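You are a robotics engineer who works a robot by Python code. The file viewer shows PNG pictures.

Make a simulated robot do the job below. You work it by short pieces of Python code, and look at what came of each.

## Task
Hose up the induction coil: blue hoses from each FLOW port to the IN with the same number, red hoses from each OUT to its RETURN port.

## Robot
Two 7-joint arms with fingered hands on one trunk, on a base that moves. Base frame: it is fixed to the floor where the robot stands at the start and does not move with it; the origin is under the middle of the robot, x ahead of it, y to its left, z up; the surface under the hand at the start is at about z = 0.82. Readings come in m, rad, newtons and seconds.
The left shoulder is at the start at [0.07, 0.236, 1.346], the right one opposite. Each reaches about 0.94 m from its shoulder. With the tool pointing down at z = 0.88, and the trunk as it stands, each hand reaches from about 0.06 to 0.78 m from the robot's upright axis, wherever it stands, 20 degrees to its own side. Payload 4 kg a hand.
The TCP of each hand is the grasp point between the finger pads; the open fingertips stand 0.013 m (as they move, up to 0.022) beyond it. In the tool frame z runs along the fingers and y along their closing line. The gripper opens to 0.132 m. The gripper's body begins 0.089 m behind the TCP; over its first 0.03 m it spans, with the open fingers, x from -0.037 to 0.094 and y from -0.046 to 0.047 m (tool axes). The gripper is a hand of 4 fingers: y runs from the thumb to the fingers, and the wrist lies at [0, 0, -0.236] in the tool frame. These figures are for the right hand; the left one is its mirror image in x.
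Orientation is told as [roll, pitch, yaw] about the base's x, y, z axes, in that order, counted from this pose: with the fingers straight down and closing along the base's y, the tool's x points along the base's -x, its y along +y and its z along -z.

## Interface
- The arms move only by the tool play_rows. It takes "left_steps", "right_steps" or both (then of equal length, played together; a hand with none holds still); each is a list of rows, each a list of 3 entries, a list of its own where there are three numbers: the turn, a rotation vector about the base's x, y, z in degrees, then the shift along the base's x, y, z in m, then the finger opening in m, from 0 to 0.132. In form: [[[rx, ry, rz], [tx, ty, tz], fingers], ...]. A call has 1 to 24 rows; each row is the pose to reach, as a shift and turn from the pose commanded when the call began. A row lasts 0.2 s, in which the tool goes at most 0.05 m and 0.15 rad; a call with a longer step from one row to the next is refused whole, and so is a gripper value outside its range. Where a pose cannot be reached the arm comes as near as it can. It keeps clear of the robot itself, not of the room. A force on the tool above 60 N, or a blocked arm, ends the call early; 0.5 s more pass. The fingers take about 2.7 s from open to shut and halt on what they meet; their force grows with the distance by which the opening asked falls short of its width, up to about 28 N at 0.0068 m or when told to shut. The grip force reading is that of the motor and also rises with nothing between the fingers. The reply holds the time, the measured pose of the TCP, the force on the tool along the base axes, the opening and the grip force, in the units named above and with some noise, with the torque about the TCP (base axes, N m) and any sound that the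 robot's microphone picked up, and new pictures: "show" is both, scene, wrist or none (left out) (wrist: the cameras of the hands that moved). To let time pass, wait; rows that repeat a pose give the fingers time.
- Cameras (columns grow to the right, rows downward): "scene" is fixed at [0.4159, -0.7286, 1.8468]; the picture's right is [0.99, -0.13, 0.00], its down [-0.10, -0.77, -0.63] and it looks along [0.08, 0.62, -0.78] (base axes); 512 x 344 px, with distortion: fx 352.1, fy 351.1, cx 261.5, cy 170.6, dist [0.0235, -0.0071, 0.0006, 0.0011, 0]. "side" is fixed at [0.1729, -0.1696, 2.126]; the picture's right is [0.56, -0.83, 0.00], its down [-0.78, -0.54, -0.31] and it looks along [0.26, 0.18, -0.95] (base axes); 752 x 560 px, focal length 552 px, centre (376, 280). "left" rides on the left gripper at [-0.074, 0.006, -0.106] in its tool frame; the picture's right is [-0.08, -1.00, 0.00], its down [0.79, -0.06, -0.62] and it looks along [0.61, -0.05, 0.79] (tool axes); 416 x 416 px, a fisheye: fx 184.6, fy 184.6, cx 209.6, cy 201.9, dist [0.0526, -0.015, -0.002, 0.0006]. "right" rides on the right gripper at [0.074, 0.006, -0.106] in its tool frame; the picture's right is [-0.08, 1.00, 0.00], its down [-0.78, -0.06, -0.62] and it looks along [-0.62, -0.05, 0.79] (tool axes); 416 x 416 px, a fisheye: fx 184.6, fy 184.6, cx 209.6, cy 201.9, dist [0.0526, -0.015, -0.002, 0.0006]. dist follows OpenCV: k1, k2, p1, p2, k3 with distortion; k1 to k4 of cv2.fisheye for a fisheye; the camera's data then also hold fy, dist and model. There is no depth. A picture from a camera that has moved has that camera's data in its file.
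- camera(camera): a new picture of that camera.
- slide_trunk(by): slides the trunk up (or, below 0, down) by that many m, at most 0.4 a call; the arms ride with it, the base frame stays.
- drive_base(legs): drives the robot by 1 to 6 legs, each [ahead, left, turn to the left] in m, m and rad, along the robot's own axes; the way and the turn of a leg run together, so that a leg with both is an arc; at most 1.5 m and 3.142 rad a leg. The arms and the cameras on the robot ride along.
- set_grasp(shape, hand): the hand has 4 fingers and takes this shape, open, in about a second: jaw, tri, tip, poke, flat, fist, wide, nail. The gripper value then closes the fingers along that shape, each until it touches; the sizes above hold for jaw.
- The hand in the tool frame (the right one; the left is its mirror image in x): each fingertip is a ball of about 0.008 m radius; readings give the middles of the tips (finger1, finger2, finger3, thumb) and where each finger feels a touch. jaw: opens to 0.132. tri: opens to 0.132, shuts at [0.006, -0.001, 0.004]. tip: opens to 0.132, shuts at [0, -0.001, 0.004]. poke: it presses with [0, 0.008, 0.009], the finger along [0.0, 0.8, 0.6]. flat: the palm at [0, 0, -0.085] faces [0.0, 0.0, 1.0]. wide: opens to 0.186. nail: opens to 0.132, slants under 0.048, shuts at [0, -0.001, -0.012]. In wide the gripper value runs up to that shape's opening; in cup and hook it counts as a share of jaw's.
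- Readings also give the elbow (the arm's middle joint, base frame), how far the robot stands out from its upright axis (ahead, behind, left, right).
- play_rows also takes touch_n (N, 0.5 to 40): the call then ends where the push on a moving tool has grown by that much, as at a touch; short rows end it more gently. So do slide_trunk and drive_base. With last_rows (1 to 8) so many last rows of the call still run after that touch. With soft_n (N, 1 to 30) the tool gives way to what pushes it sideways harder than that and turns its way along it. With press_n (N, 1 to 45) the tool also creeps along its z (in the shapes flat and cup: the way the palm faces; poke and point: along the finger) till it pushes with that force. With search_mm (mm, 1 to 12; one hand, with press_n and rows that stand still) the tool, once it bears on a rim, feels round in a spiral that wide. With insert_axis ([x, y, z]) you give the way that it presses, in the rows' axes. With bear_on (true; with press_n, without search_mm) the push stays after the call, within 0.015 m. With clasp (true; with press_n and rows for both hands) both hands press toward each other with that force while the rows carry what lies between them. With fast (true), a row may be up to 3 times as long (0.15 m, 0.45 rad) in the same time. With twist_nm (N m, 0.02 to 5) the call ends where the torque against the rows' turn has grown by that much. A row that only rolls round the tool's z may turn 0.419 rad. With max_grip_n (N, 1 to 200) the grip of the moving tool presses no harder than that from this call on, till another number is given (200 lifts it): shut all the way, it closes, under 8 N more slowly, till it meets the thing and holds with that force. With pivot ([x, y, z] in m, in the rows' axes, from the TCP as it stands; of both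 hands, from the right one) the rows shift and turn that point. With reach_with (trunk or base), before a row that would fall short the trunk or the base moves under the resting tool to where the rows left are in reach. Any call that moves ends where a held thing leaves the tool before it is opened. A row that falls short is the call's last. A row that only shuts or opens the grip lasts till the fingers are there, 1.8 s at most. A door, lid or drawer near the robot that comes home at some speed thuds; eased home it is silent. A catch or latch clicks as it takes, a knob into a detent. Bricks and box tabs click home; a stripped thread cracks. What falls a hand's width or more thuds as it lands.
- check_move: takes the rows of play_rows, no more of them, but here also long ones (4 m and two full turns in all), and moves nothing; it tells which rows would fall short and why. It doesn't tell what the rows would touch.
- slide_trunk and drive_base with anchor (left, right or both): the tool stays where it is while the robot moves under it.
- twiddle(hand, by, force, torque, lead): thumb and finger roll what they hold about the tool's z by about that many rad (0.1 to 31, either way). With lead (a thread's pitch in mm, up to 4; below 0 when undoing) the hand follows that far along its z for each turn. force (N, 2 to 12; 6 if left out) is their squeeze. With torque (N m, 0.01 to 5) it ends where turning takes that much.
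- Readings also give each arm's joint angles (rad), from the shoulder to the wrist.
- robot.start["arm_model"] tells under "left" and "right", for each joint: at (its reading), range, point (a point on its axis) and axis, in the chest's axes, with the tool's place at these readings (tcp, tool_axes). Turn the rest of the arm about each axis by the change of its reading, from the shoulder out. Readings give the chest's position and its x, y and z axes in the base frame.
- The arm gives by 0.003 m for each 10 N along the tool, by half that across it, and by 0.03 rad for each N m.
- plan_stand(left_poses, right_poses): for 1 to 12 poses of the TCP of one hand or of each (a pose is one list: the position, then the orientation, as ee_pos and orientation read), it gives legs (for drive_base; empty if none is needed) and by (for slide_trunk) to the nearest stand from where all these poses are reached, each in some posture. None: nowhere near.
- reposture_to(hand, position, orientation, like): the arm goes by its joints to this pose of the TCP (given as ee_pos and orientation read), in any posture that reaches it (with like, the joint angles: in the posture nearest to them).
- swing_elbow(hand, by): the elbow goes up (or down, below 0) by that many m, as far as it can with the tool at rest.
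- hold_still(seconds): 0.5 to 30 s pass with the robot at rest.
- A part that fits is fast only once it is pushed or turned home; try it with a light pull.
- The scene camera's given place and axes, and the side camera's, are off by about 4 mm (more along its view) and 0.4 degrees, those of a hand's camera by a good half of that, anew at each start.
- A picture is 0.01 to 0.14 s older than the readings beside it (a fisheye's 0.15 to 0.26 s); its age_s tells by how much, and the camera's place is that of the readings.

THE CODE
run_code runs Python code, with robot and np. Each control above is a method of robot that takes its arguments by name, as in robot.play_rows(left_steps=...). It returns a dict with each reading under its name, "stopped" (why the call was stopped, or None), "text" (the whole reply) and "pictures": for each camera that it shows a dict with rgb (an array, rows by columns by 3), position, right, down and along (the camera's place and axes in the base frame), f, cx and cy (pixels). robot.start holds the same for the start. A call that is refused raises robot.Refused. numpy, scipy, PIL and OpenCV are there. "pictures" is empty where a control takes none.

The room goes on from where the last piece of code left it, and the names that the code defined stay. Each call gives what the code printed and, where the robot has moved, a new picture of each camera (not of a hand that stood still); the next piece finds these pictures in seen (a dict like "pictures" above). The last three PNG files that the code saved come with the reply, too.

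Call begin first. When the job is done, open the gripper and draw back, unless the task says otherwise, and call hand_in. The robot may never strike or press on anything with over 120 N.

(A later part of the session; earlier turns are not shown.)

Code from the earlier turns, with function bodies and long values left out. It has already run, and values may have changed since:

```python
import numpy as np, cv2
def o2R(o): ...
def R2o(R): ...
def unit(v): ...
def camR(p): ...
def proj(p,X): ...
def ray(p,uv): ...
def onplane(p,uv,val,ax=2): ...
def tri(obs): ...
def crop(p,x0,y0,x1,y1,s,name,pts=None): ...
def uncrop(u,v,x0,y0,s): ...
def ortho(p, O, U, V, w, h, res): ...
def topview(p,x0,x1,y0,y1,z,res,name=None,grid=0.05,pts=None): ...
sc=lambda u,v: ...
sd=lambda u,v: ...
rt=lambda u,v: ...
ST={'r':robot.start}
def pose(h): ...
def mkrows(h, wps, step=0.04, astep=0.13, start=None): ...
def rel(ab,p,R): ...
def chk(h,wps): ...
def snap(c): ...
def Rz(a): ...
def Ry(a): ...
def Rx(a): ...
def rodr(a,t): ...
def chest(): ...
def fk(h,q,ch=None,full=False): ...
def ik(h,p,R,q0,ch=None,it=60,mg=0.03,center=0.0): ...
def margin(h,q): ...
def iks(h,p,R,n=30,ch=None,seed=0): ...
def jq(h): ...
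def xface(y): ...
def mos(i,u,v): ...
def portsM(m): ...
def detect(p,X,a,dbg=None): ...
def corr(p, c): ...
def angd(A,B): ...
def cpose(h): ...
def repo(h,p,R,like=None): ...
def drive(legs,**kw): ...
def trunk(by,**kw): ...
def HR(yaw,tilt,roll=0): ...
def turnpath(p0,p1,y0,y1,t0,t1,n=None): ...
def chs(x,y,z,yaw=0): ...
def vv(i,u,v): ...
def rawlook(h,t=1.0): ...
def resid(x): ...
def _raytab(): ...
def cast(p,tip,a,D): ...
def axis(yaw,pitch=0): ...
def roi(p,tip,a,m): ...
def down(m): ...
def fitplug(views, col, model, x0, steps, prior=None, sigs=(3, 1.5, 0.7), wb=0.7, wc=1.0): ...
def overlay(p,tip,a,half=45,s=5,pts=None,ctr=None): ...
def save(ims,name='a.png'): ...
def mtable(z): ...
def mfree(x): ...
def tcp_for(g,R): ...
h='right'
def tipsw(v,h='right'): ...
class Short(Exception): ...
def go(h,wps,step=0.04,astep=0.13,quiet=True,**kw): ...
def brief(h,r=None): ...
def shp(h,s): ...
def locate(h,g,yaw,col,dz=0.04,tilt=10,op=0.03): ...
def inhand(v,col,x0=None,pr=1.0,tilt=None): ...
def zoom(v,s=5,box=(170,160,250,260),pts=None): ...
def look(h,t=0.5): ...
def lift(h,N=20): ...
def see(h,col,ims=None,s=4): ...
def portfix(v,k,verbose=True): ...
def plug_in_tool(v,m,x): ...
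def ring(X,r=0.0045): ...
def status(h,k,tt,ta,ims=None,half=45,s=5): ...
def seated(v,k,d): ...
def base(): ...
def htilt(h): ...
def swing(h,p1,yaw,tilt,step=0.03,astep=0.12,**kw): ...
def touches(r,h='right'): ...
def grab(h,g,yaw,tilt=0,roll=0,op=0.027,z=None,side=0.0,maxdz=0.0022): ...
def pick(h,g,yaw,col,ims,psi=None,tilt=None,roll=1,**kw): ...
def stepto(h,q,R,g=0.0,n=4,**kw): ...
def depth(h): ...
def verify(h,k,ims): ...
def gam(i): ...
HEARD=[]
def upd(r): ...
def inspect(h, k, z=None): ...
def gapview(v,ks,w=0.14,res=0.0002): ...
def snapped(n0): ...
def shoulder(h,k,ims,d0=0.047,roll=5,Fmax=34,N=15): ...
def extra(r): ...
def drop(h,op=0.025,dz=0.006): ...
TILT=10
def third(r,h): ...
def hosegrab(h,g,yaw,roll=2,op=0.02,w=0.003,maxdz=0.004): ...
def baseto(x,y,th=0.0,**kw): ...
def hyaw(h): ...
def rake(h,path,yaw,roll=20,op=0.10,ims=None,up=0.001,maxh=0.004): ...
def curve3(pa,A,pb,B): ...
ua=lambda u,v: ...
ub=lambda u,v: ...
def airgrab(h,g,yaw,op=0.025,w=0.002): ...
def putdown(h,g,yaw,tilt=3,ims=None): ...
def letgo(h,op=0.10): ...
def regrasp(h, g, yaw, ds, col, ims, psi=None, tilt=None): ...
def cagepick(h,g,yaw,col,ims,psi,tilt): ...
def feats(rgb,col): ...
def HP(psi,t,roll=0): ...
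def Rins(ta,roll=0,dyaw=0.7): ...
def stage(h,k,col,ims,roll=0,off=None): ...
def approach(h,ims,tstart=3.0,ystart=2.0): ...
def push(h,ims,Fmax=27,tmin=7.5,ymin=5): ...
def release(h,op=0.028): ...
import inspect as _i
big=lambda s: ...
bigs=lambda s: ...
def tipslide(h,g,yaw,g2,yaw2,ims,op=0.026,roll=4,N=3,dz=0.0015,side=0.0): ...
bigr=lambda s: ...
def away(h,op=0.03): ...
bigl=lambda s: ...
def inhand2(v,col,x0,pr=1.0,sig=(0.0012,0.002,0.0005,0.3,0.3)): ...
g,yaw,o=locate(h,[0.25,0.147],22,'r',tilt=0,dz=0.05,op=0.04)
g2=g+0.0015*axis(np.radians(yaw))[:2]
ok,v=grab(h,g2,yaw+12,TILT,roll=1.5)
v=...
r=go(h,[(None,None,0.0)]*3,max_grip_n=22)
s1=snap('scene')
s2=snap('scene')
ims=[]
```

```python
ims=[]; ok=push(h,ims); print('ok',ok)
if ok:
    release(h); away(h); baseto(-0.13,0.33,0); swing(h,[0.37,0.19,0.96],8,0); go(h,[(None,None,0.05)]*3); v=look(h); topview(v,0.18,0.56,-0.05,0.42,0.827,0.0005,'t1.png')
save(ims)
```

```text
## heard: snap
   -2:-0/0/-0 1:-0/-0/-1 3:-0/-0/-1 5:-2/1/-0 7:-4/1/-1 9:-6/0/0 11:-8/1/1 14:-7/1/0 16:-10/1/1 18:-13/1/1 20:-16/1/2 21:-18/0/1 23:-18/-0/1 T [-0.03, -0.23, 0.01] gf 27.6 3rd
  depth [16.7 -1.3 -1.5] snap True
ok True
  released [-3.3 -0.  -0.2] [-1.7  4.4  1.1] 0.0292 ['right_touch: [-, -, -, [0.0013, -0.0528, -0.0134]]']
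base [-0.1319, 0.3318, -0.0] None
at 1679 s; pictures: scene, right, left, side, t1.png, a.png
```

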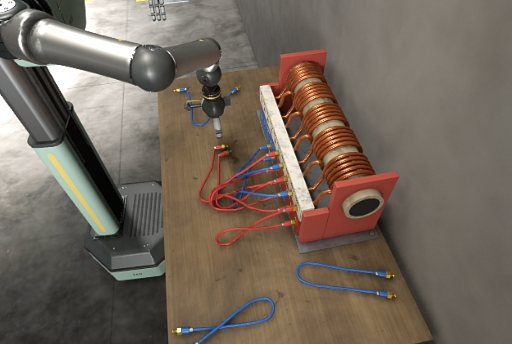

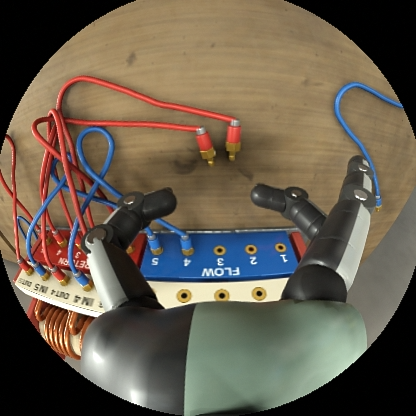

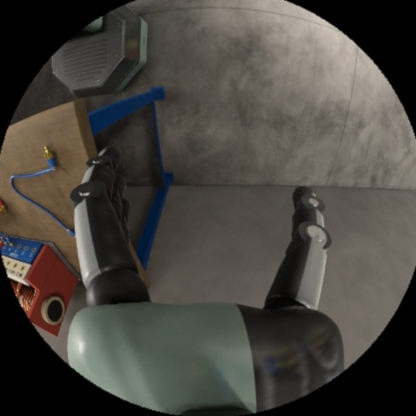

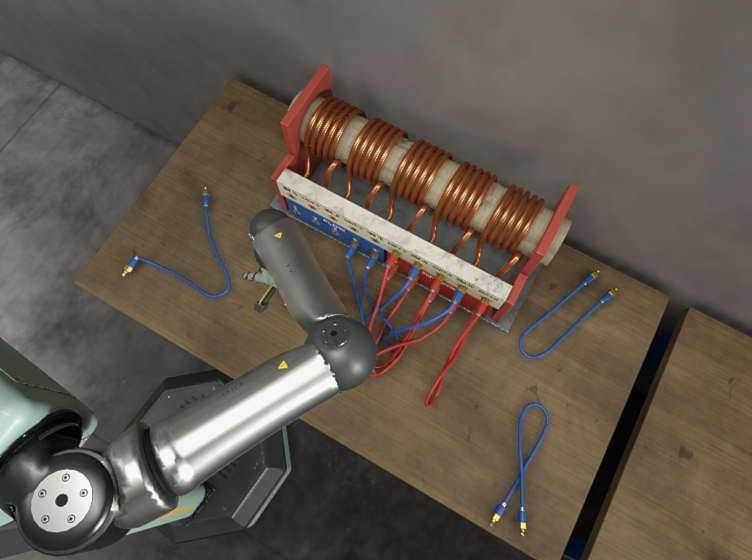

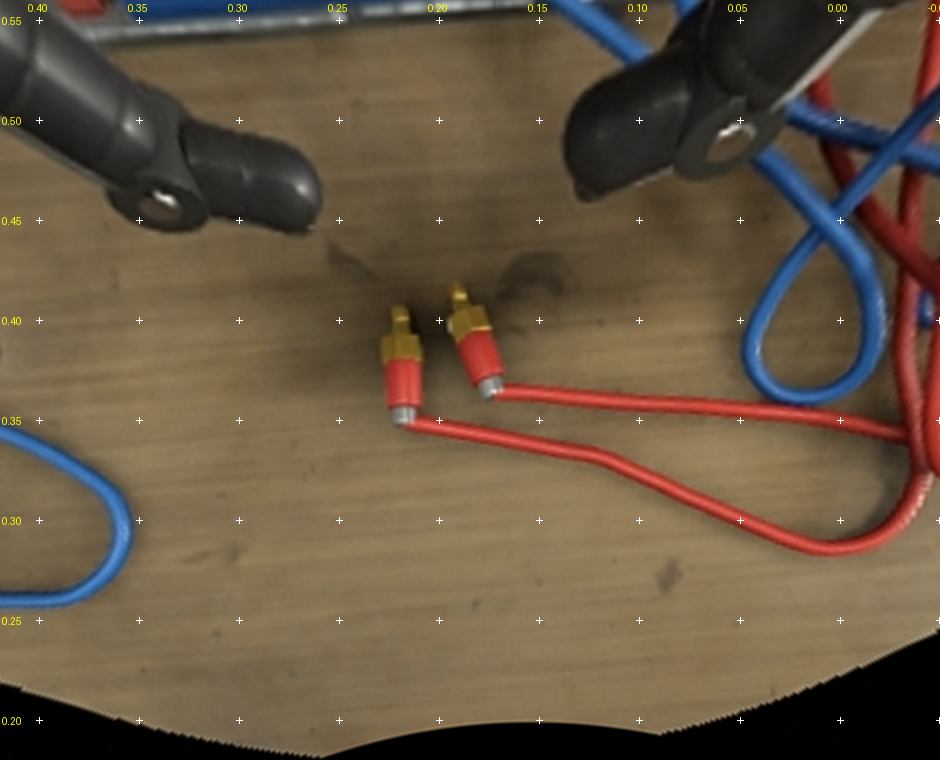

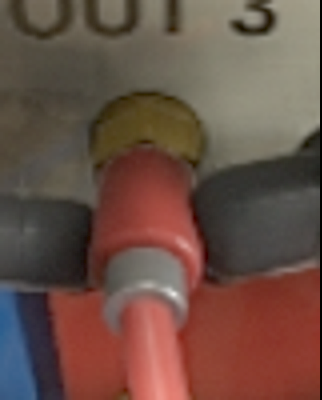

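```python
ims=[]; swing(h,[0.30,0.12,0.98],90,0); rake(h,[[0.343,0.10],[0.30,0.105],[0.225,0.10]],90,ims=ims); shp(h,'nail'); swing(h,[0.30,0.15,0.98],60,0); v=look(h); topview(v,0.14,0.52,-0.08,0.40,0.827,0.0005,'t1.png'); save(ims)
```

```text
>> stopped in row 10 (right hand): touch
  rake down at 0.2
at 1702 s; pictures: scene, right, side, t1.png, a.png
```

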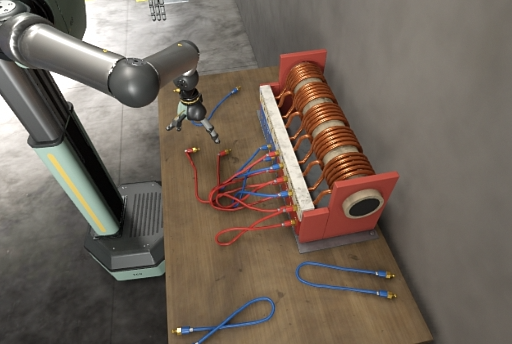

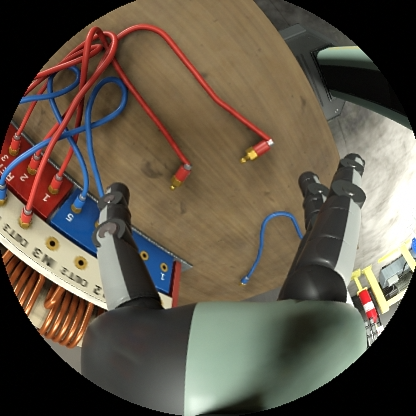

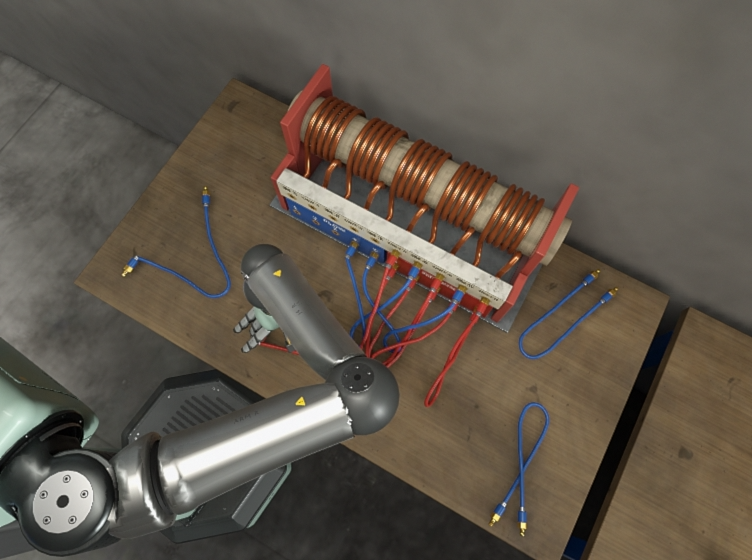

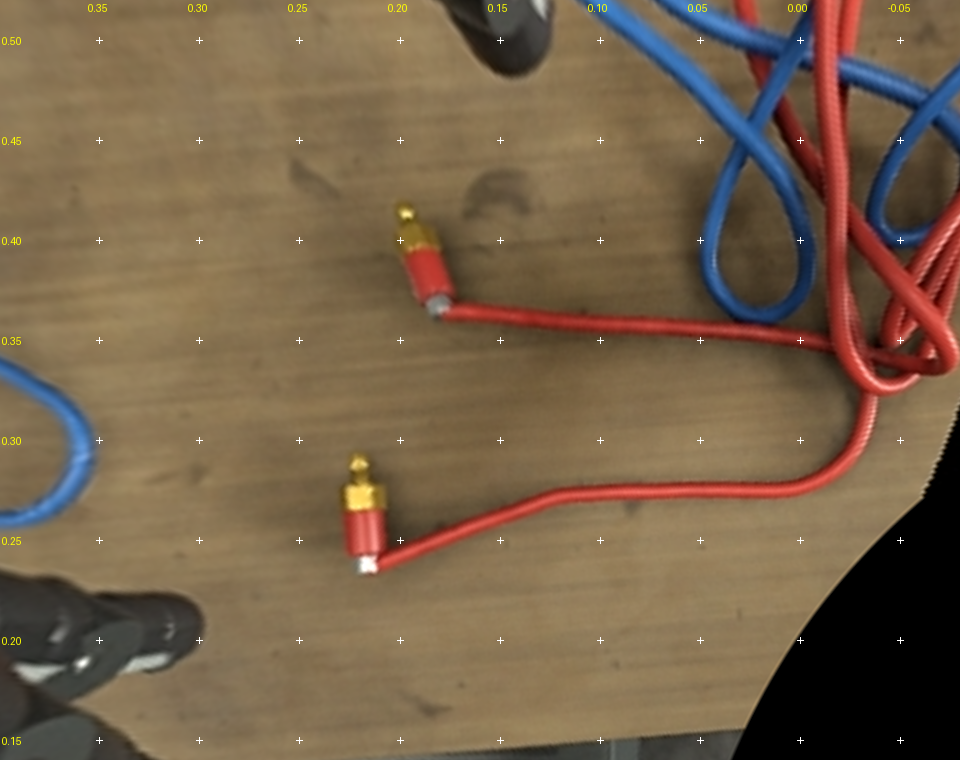

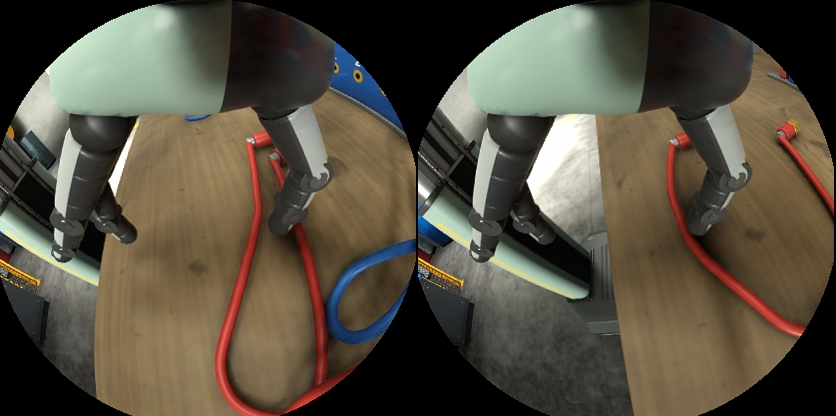

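```python
swing(h,[0.255,0.218,0.93],8,0); g,yaw,o=locate(h,[0.25,0.218],4,'r',tilt=0,dz=0.05,op=0.04)
mid=g+0.012*axis(np.radians(yaw))[:2]
src=_i.getsource(tipslide).replace("np.linspace(0,1,6)","np.linspace(0,1,13)"); TS_SRC=src; exec(src)
ims=[cv2.resize(o,(320,320))]; tipslide(h,mid,yaw+3,[0.213,0.16],135,ims); v=look(h); save(ims); topview(v,0.14,0.42,0.0,0.35,0.827,0.0005,'t1.png')
```

```text
located [0.2506 0.2133] 4.9 cost 140
   >> stopped in row 11 (right hand): touch
  down at 3.8 ['right_touch: [-, -, -, [0.0019, -0.0255, 0.0137]]']
  w 0.0152 3.1 ['right_touch: [-, [-0.0001, 0.0077, 0.0056], -, [0.0, -0.0093, 0.0039]]']
at 1731 s; pictures: scene, right, side, a.png, t1.png
```

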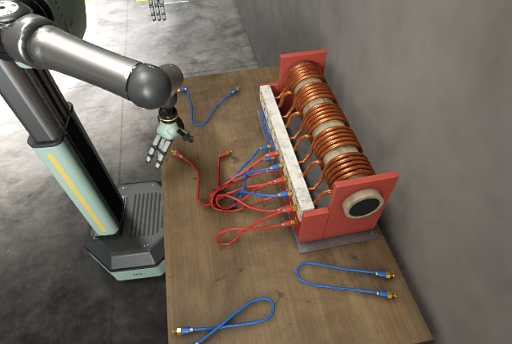

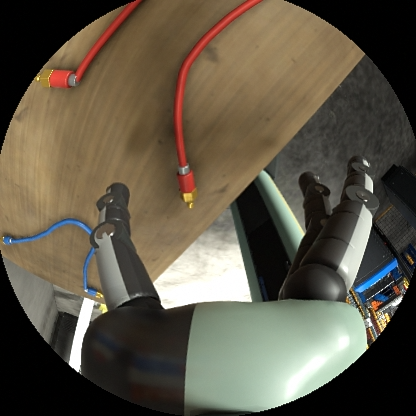

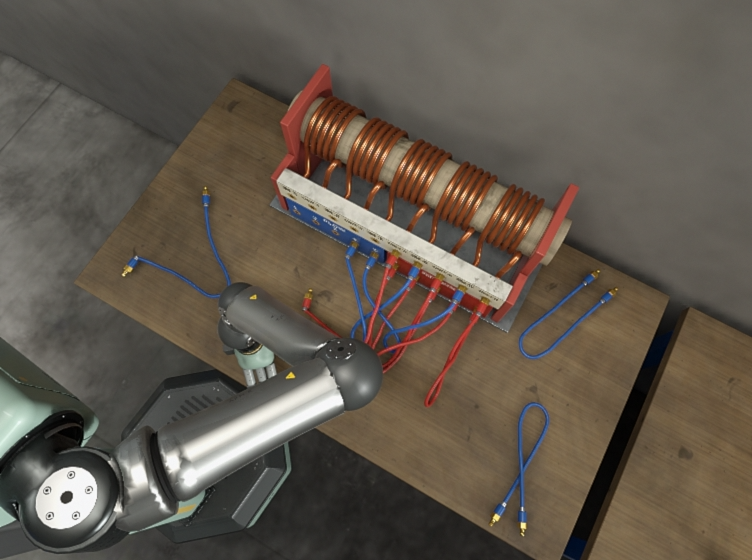

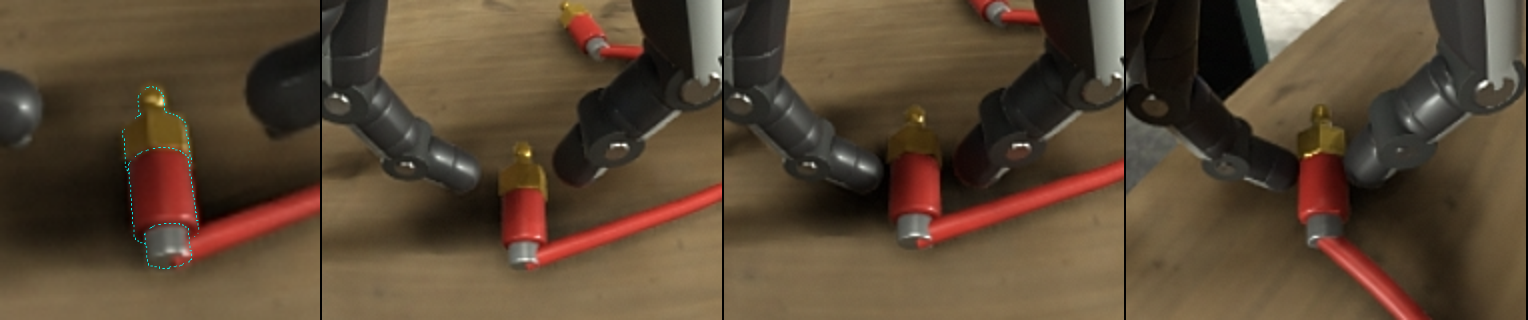

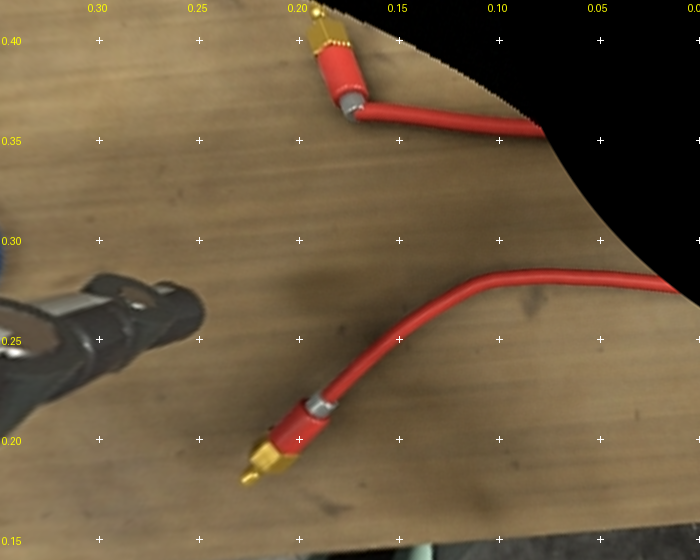

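```python
go(h,[(None,None,0.04)]*4); swing(h,[0.30,0.18,0.95],70,0); swing(h,[0.378,0.18,0.93],20,0); g,yaw,o=locate(h,[0.378,0.18],18,'r',tilt=0,dz=0.05,op=0.04)
mid=g+0.011*axis(np.radians(yaw))[:2]
ims=[cv2.resize(o,(320,320))]; tipslide(h,mid,yaw+3,[0.24,0.295],115,ims,roll=8); swing(h,[0.29,0.24,0.96],115,0); v=look(h); save(ims); topview(v,0.14,0.46,0.0,0.45,0.827,0.0005,'t1.png')
```

```text
located [0.3779 0.1744] 19.1 cost 113
   >> stopped in row 10 (right hand): touch
  down at 5.1 []
  w 0.0157 3.0 ['right_touch: [-, [0.0013, 0.0095, 0.0083], -, [-0.0011, -0.0111, 0.0078]]']
at 1765 s; pictures: scene, right, side, a.png, t1.png
```

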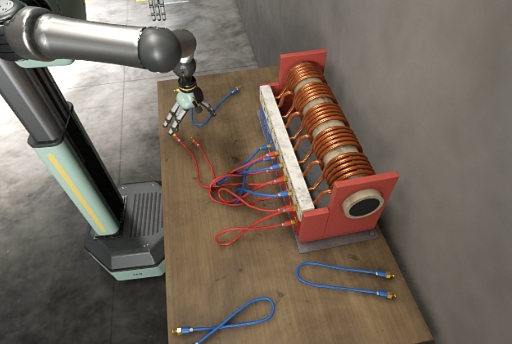

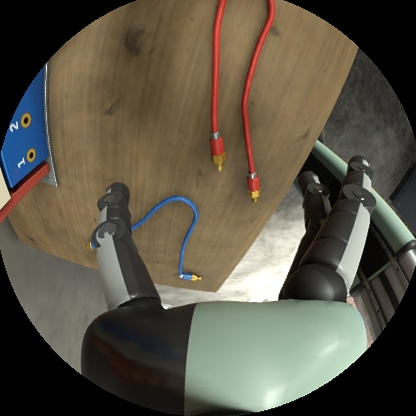

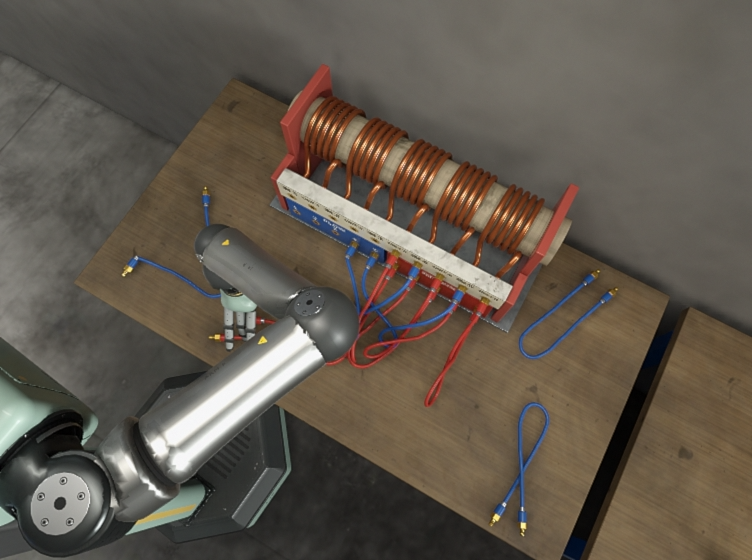

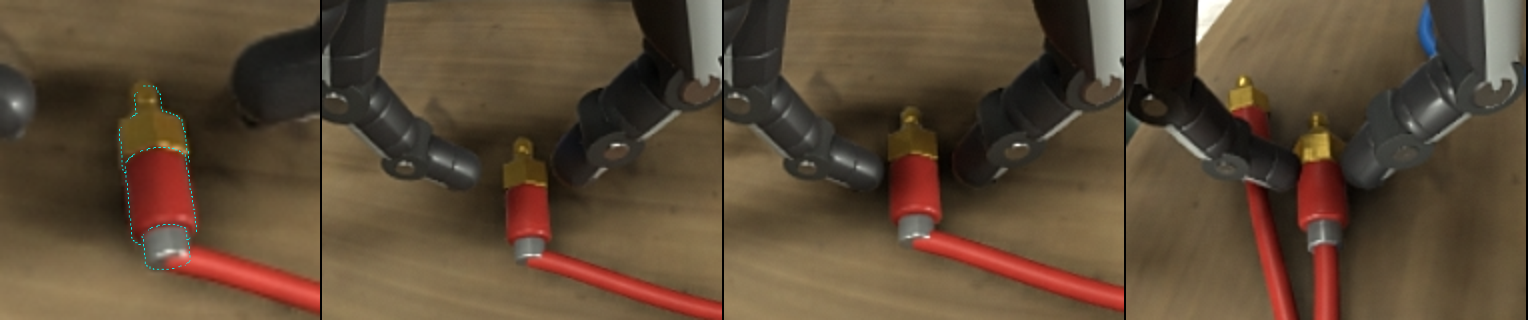

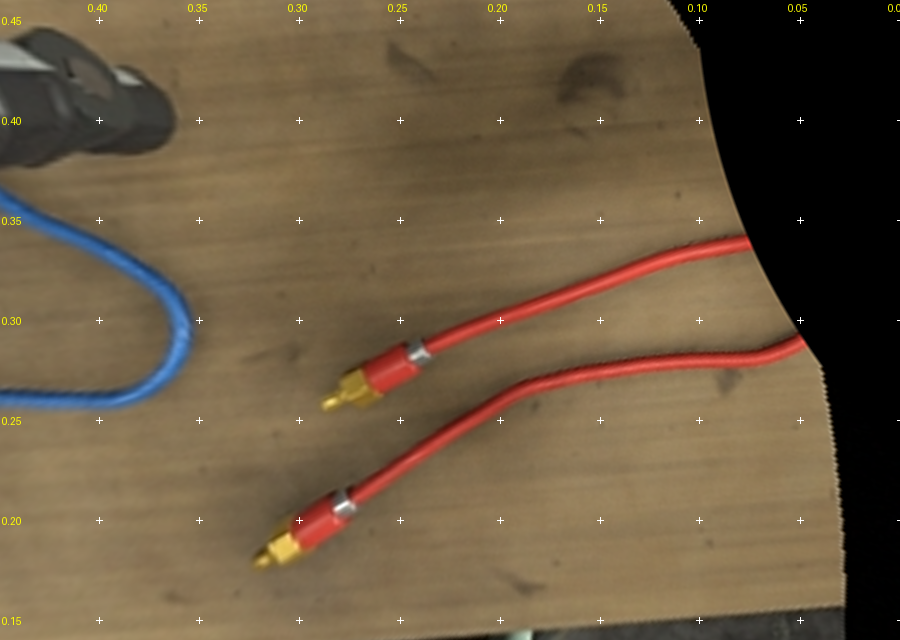

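```python
go(h,[(None,None,0.04)]*4); swing(h,[0.27,0.12,1.08],150,0); s1=snap('scene'); baseto(-0.13,-0.25,0); swing(h,[0.27,-0.46,0.95],180,0); v=look(h); topview(v,0.15,0.50,-0.65,-0.28,0.827,0.0005,'t1.png')
s=snap('scene'); save([cv2.resize(s['rgb'][110:260,160:320],None,fx=6,fy=6,interpolation=cv2.INTER_CUBIC)])
```

```text
base [-0.1247, -0.2447, 0.005] None
at 1777 s; pictures: scene, right, left, side, t1.png, a.png
```

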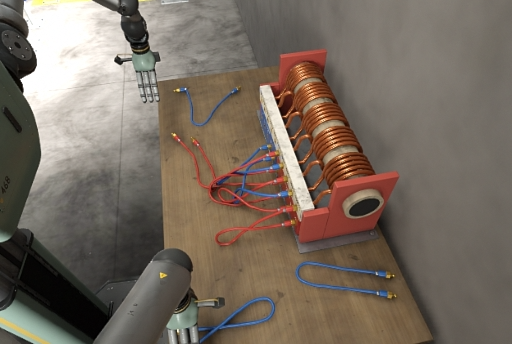

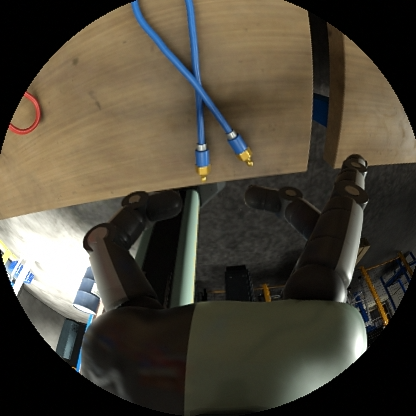

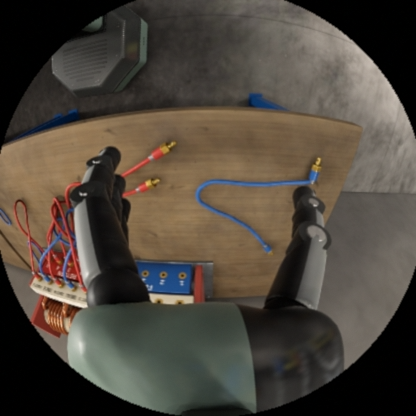

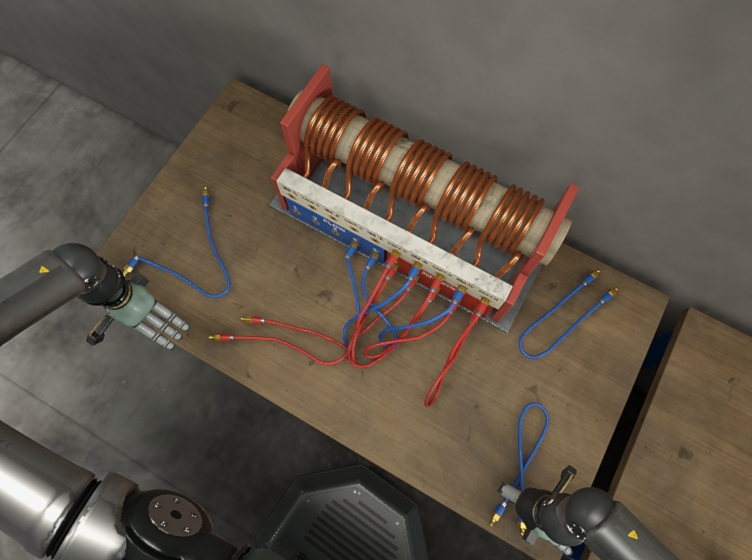

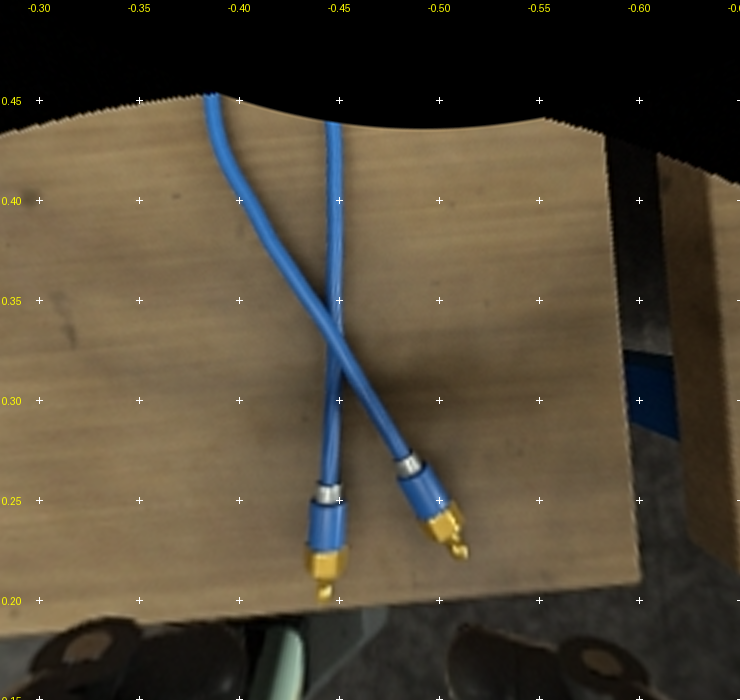

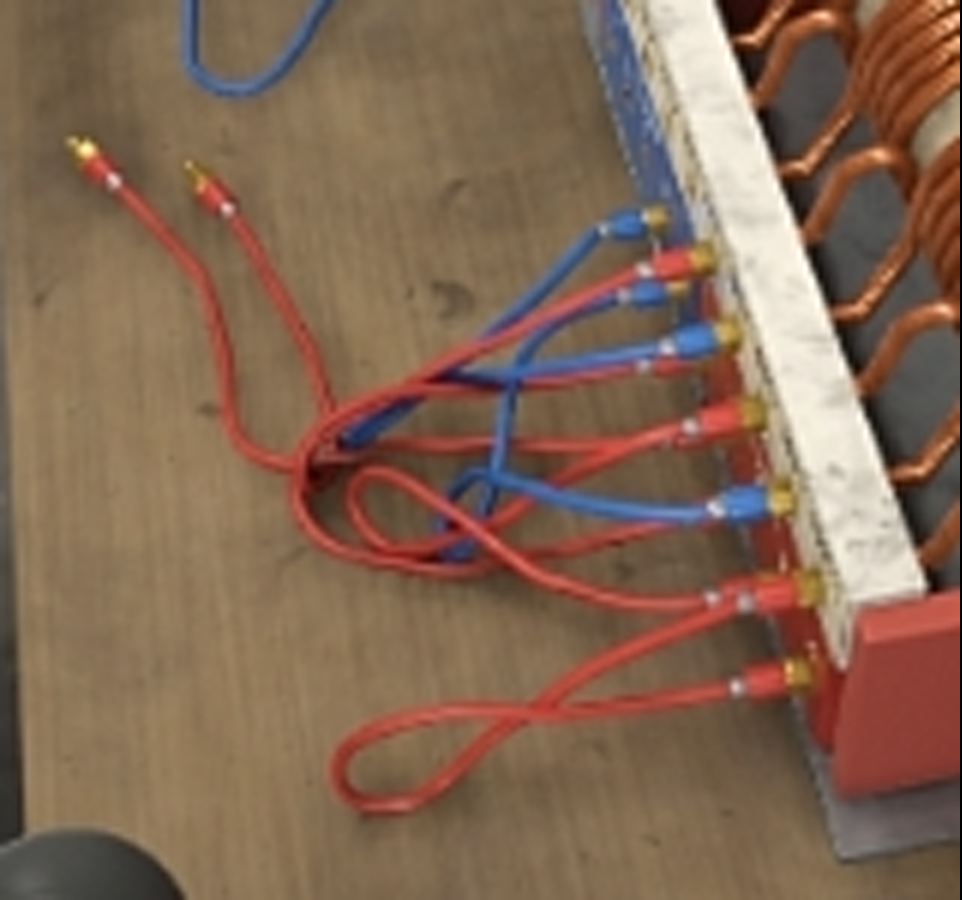

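```python
g,yaw,o=locate(h,[0.245,-0.444],178,'b',tilt=0,dz=0.05,op=0.04)
mid=g+0.012*axis(np.radians(yaw))[:2]
ims=[cv2.resize(o,(320,320))]; tipslide(h,mid,yaw-3,[0.265,-0.345],160,ims,roll=5); swing(h,[0.30,-0.39,0.95],165,0); v=look(h); save(ims); topview(v,0.15,0.50,-0.62,-0.25,0.827,0.0005,'t1.png')
```

```text
located [ 0.2445 -0.4451] 176.5 cost 101
   >> stopped in row 10 (right hand): touch
  down at 4.9 []
  w 0.0146 3.0 ['right_touch: [-, [0.0004, 0.008, 0.008], -, [0.0007, -0.0107, 0.0079]]']
at 1805 s; pictures: scene, right, side, a.png, t1.png
```

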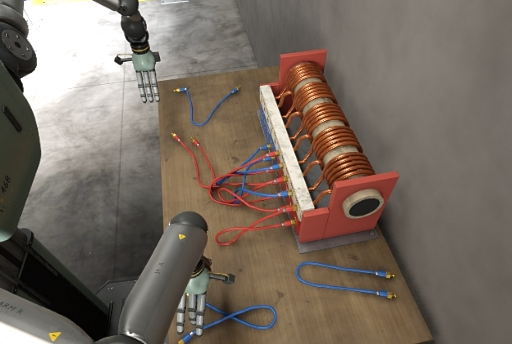

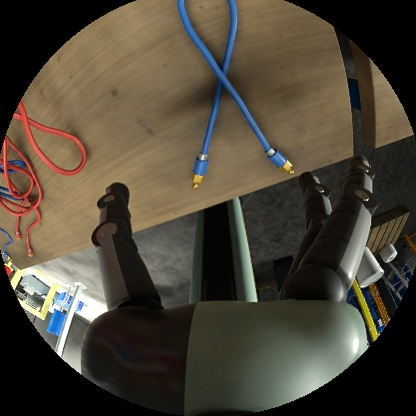

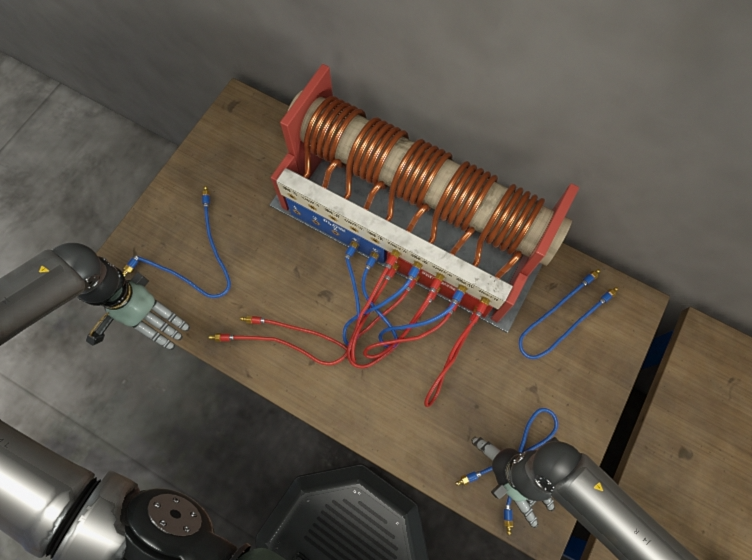

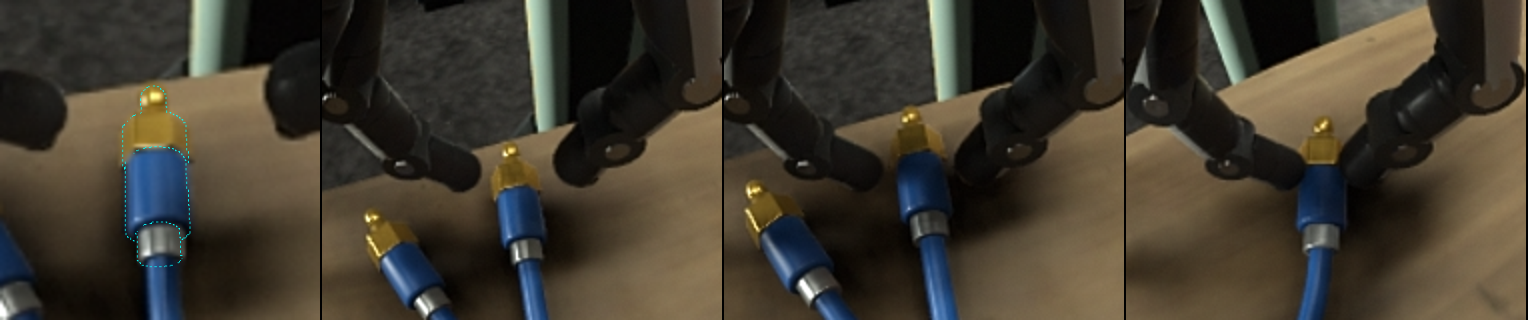

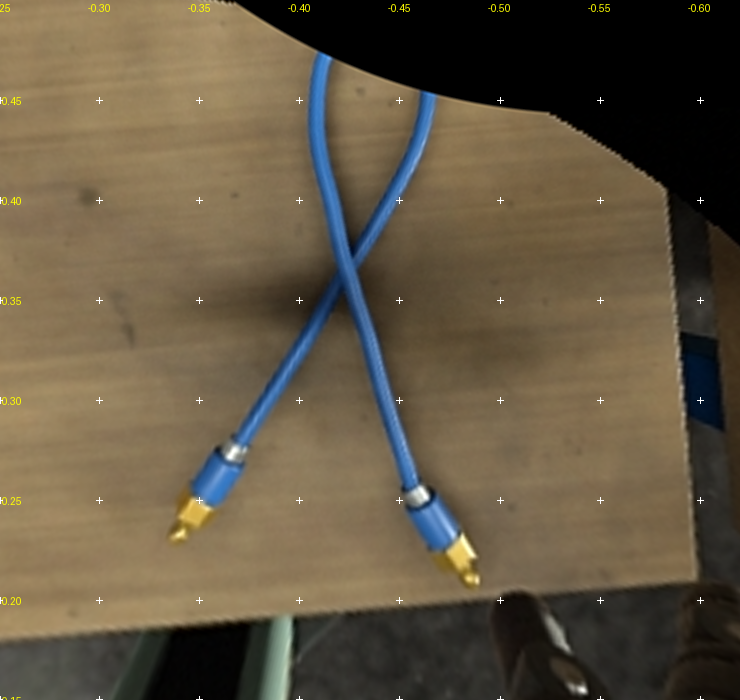

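```python
go(h,[(None,None,0.03)]*4); swing(h,[0.25,-0.50,1.0],170,0); baseto(-0.125,-0.245,0.28); print(pose(h)[0],hyaw(h))
swing(h,[0.25,-0.46,0.96],205,0)
ims=[]; v,xa,m=pick(h,[0.243,-0.463],212,'b',ims,roll=1.5,psi=4); print(plug_in_tool(v,m,xa)); save(ims)
```

```text
base [-0.1231, -0.244, 0.271] None
[ 0.3059 -0.3877  1.0004] 185.41964523194542
located [ 0.2473 -0.4643] 211.5 cost 122
   >> stopped in row 9 (right hand): touch
  down at dz 0.0 ['right_touch: [[0.0238, 0.1007, -0.0038], -, -, [0.0057, -0.0159, -0.0024]]']
  shut w 0.0139 ['right_touch: [[0.0237, 0.0979, -0.0027], [0.0, 0.0087, -0.0104], -, [0.0004, -0.0108, -0.0125]]']
  held w 0.0135 gf 9.4
  in hand [ 1.4 -1.2 -0. ] [-3.9 -4. ] 181
(array([-0.043 , -0.0051, -0.0008]), array([-0.9678, -0.0673,  0.2424]))
at 1826 s; pictures: scene, right, left, side, a.png
```

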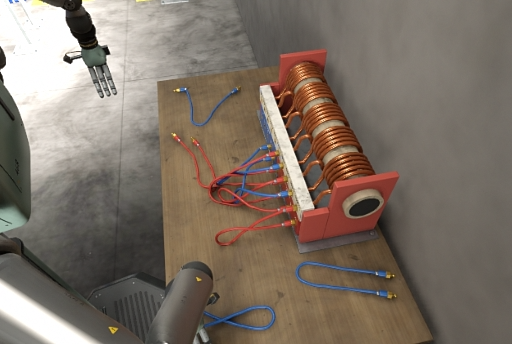

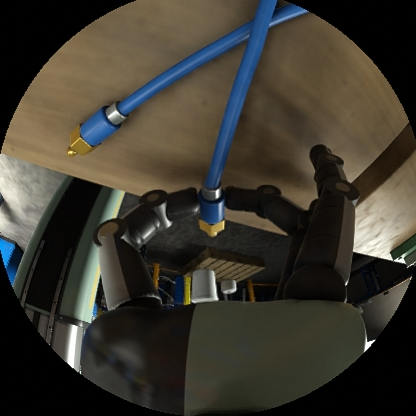

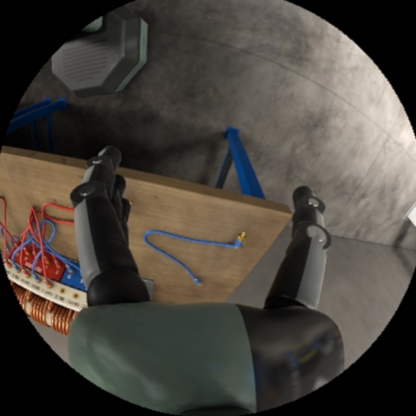

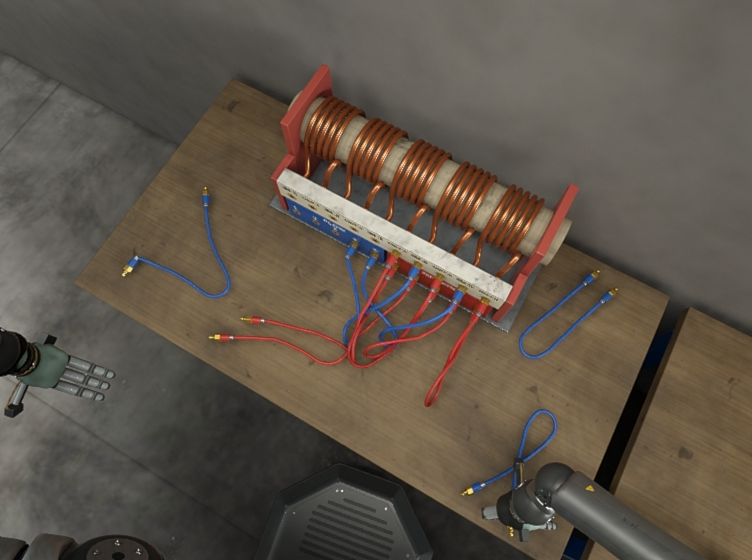

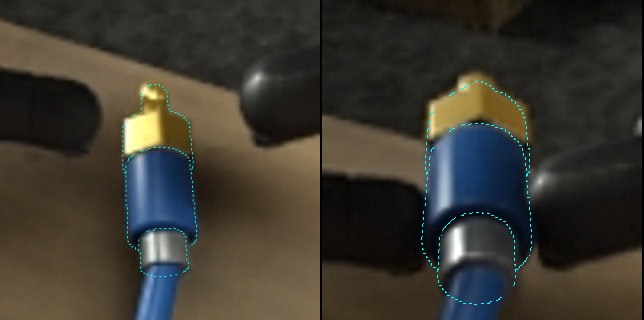

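```python
swing(h,[0.30,-0.44,0.98],195,10,step=0.015); r=go(h,[(None,None,0.0)]*3,max_grip_n=22); print(r[h+'_grip_force'])
swing(h,[0.38,-0.38,1.12],120,10,step=0.015); s1=snap('scene'); swing(h,[0.42,-0.30,1.24],26,10,step=0.015); s2=snap('scene')
bigf=lambda s: cv2.resize(s['rgb'][170:344,130:330],None,fx=3,fy=3,interpolation=cv2.INTER_CUBIC)
save([bigf(s1),bigf(s2)]); print(ST['r'][h+'_joint angles'])
```

```text
9.8
[2.255, 0.709, -2.049, 2.035, -1.264, 0.288, 1.093]
at 1836 s; pictures: scene, right, side, a.png
```

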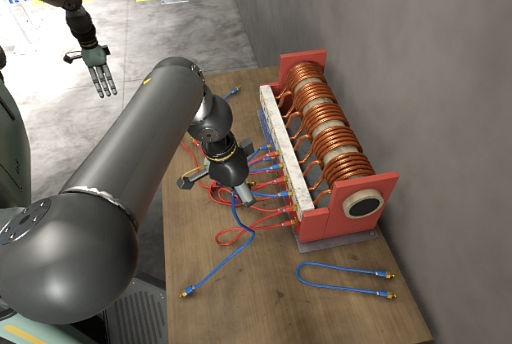

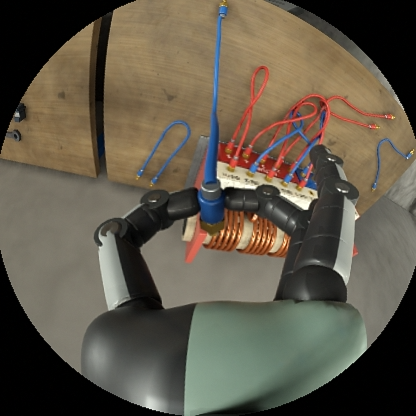

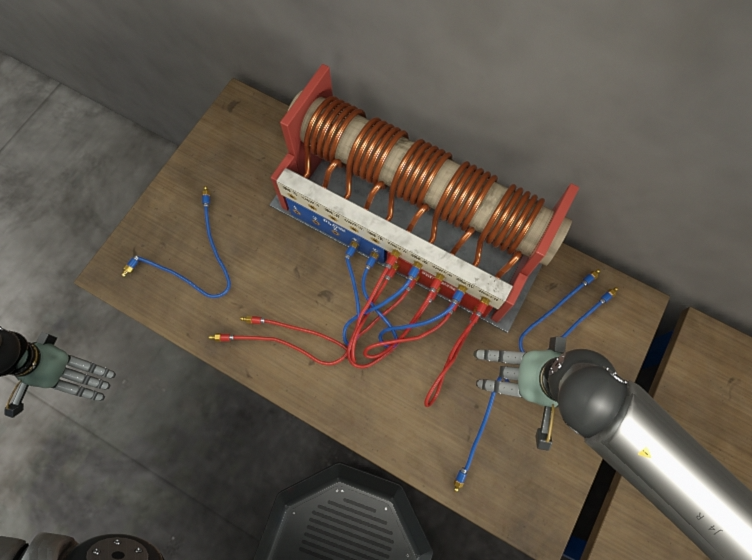

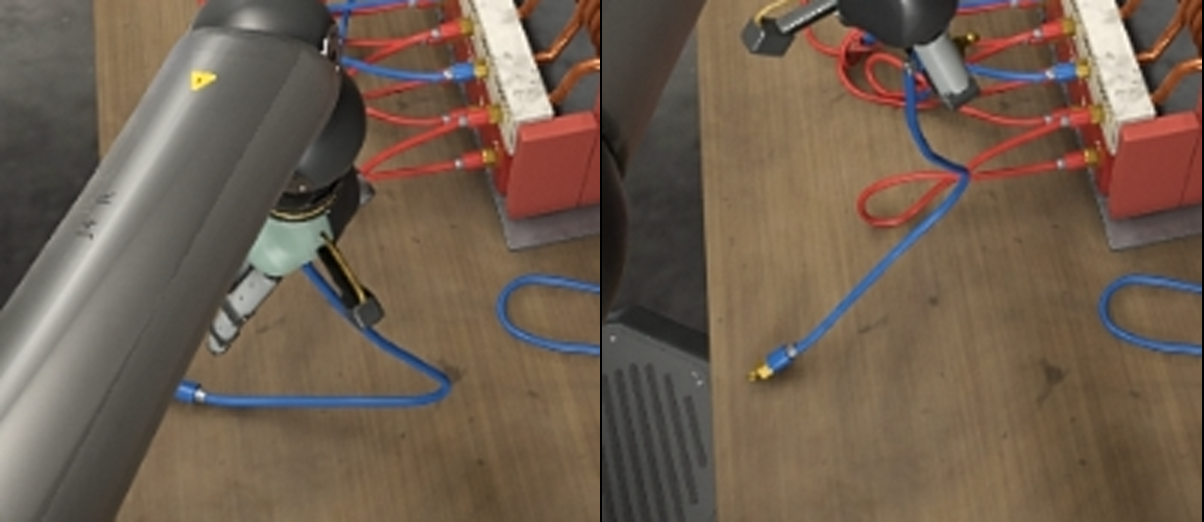

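```python
swing(h,[0.385,-0.33,1.31],26,10,step=0.012); swing(h,[0.385,-0.34,1.355],26,10,step=0.012); go(h,[(None,None,None)]*5); s1=snap('scene')
baseto(-0.17,-0.245,0); print(pose(h)[0],hyaw(h)); go(h,[(None,None,None)]*5); s2=snap('scene'); v=look(h); save([bigf(s1),bigf(s2)])
```

```text
base [-0.1755, -0.2482, 0.005] None
[ 0.2806 -0.4753  1.3611] 10.894266487737875
at 1847 s; pictures: scene, right, left, side, a.png
```

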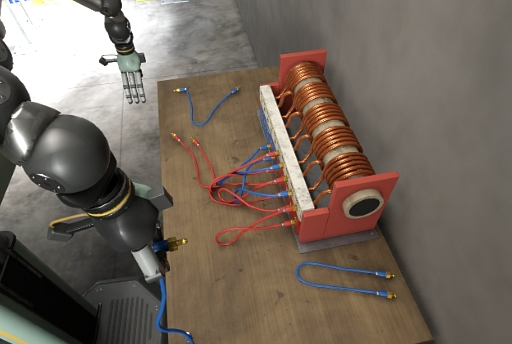

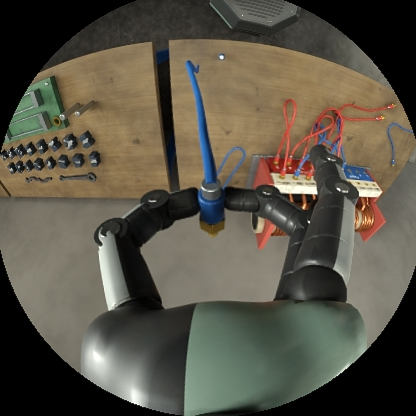

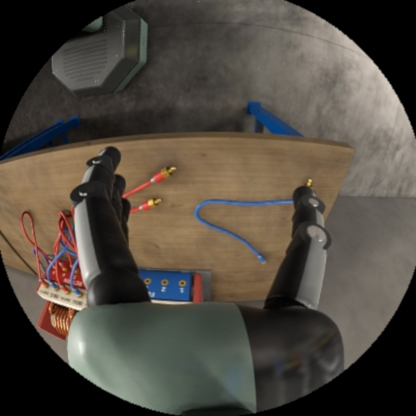

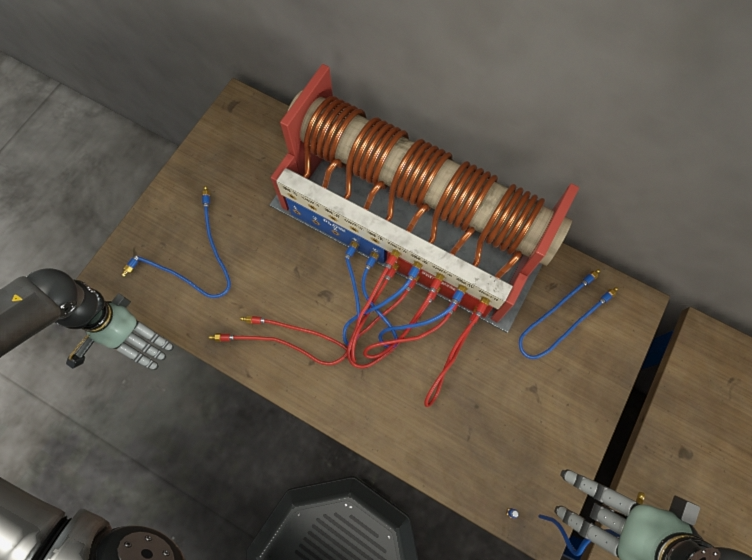

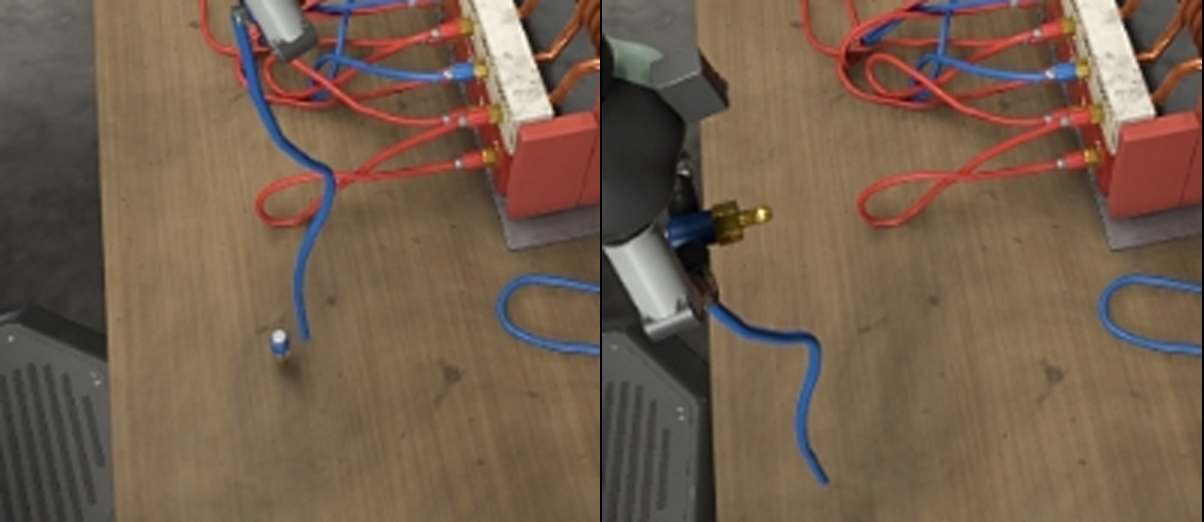

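```python
r=upd(robot.hold_still(seconds=2.0)); print(r[h+'_mean force'], HEARD[-3:]); ims=[]
for i in range(2):
    s=snap('side'); ims.append(cv2.resize(s['rgb'][470:560,480:610],None,fx=4,fy=4,interpolation=cv2.INTER_CUBIC))
    v=look(h); ims.append(zoom(v,4,(160,25,260,115)))
    r=upd(robot.hold_still(seconds=0.6))
save(ims)
```

```text
[0.04, -0.2, -0.89] [(1495.9, 'heard: snap'), (1612.9, 'heard: snap'), (1664.6, 'heard: snap')]
at 1855 s; pictures: scene, side, a.png
```

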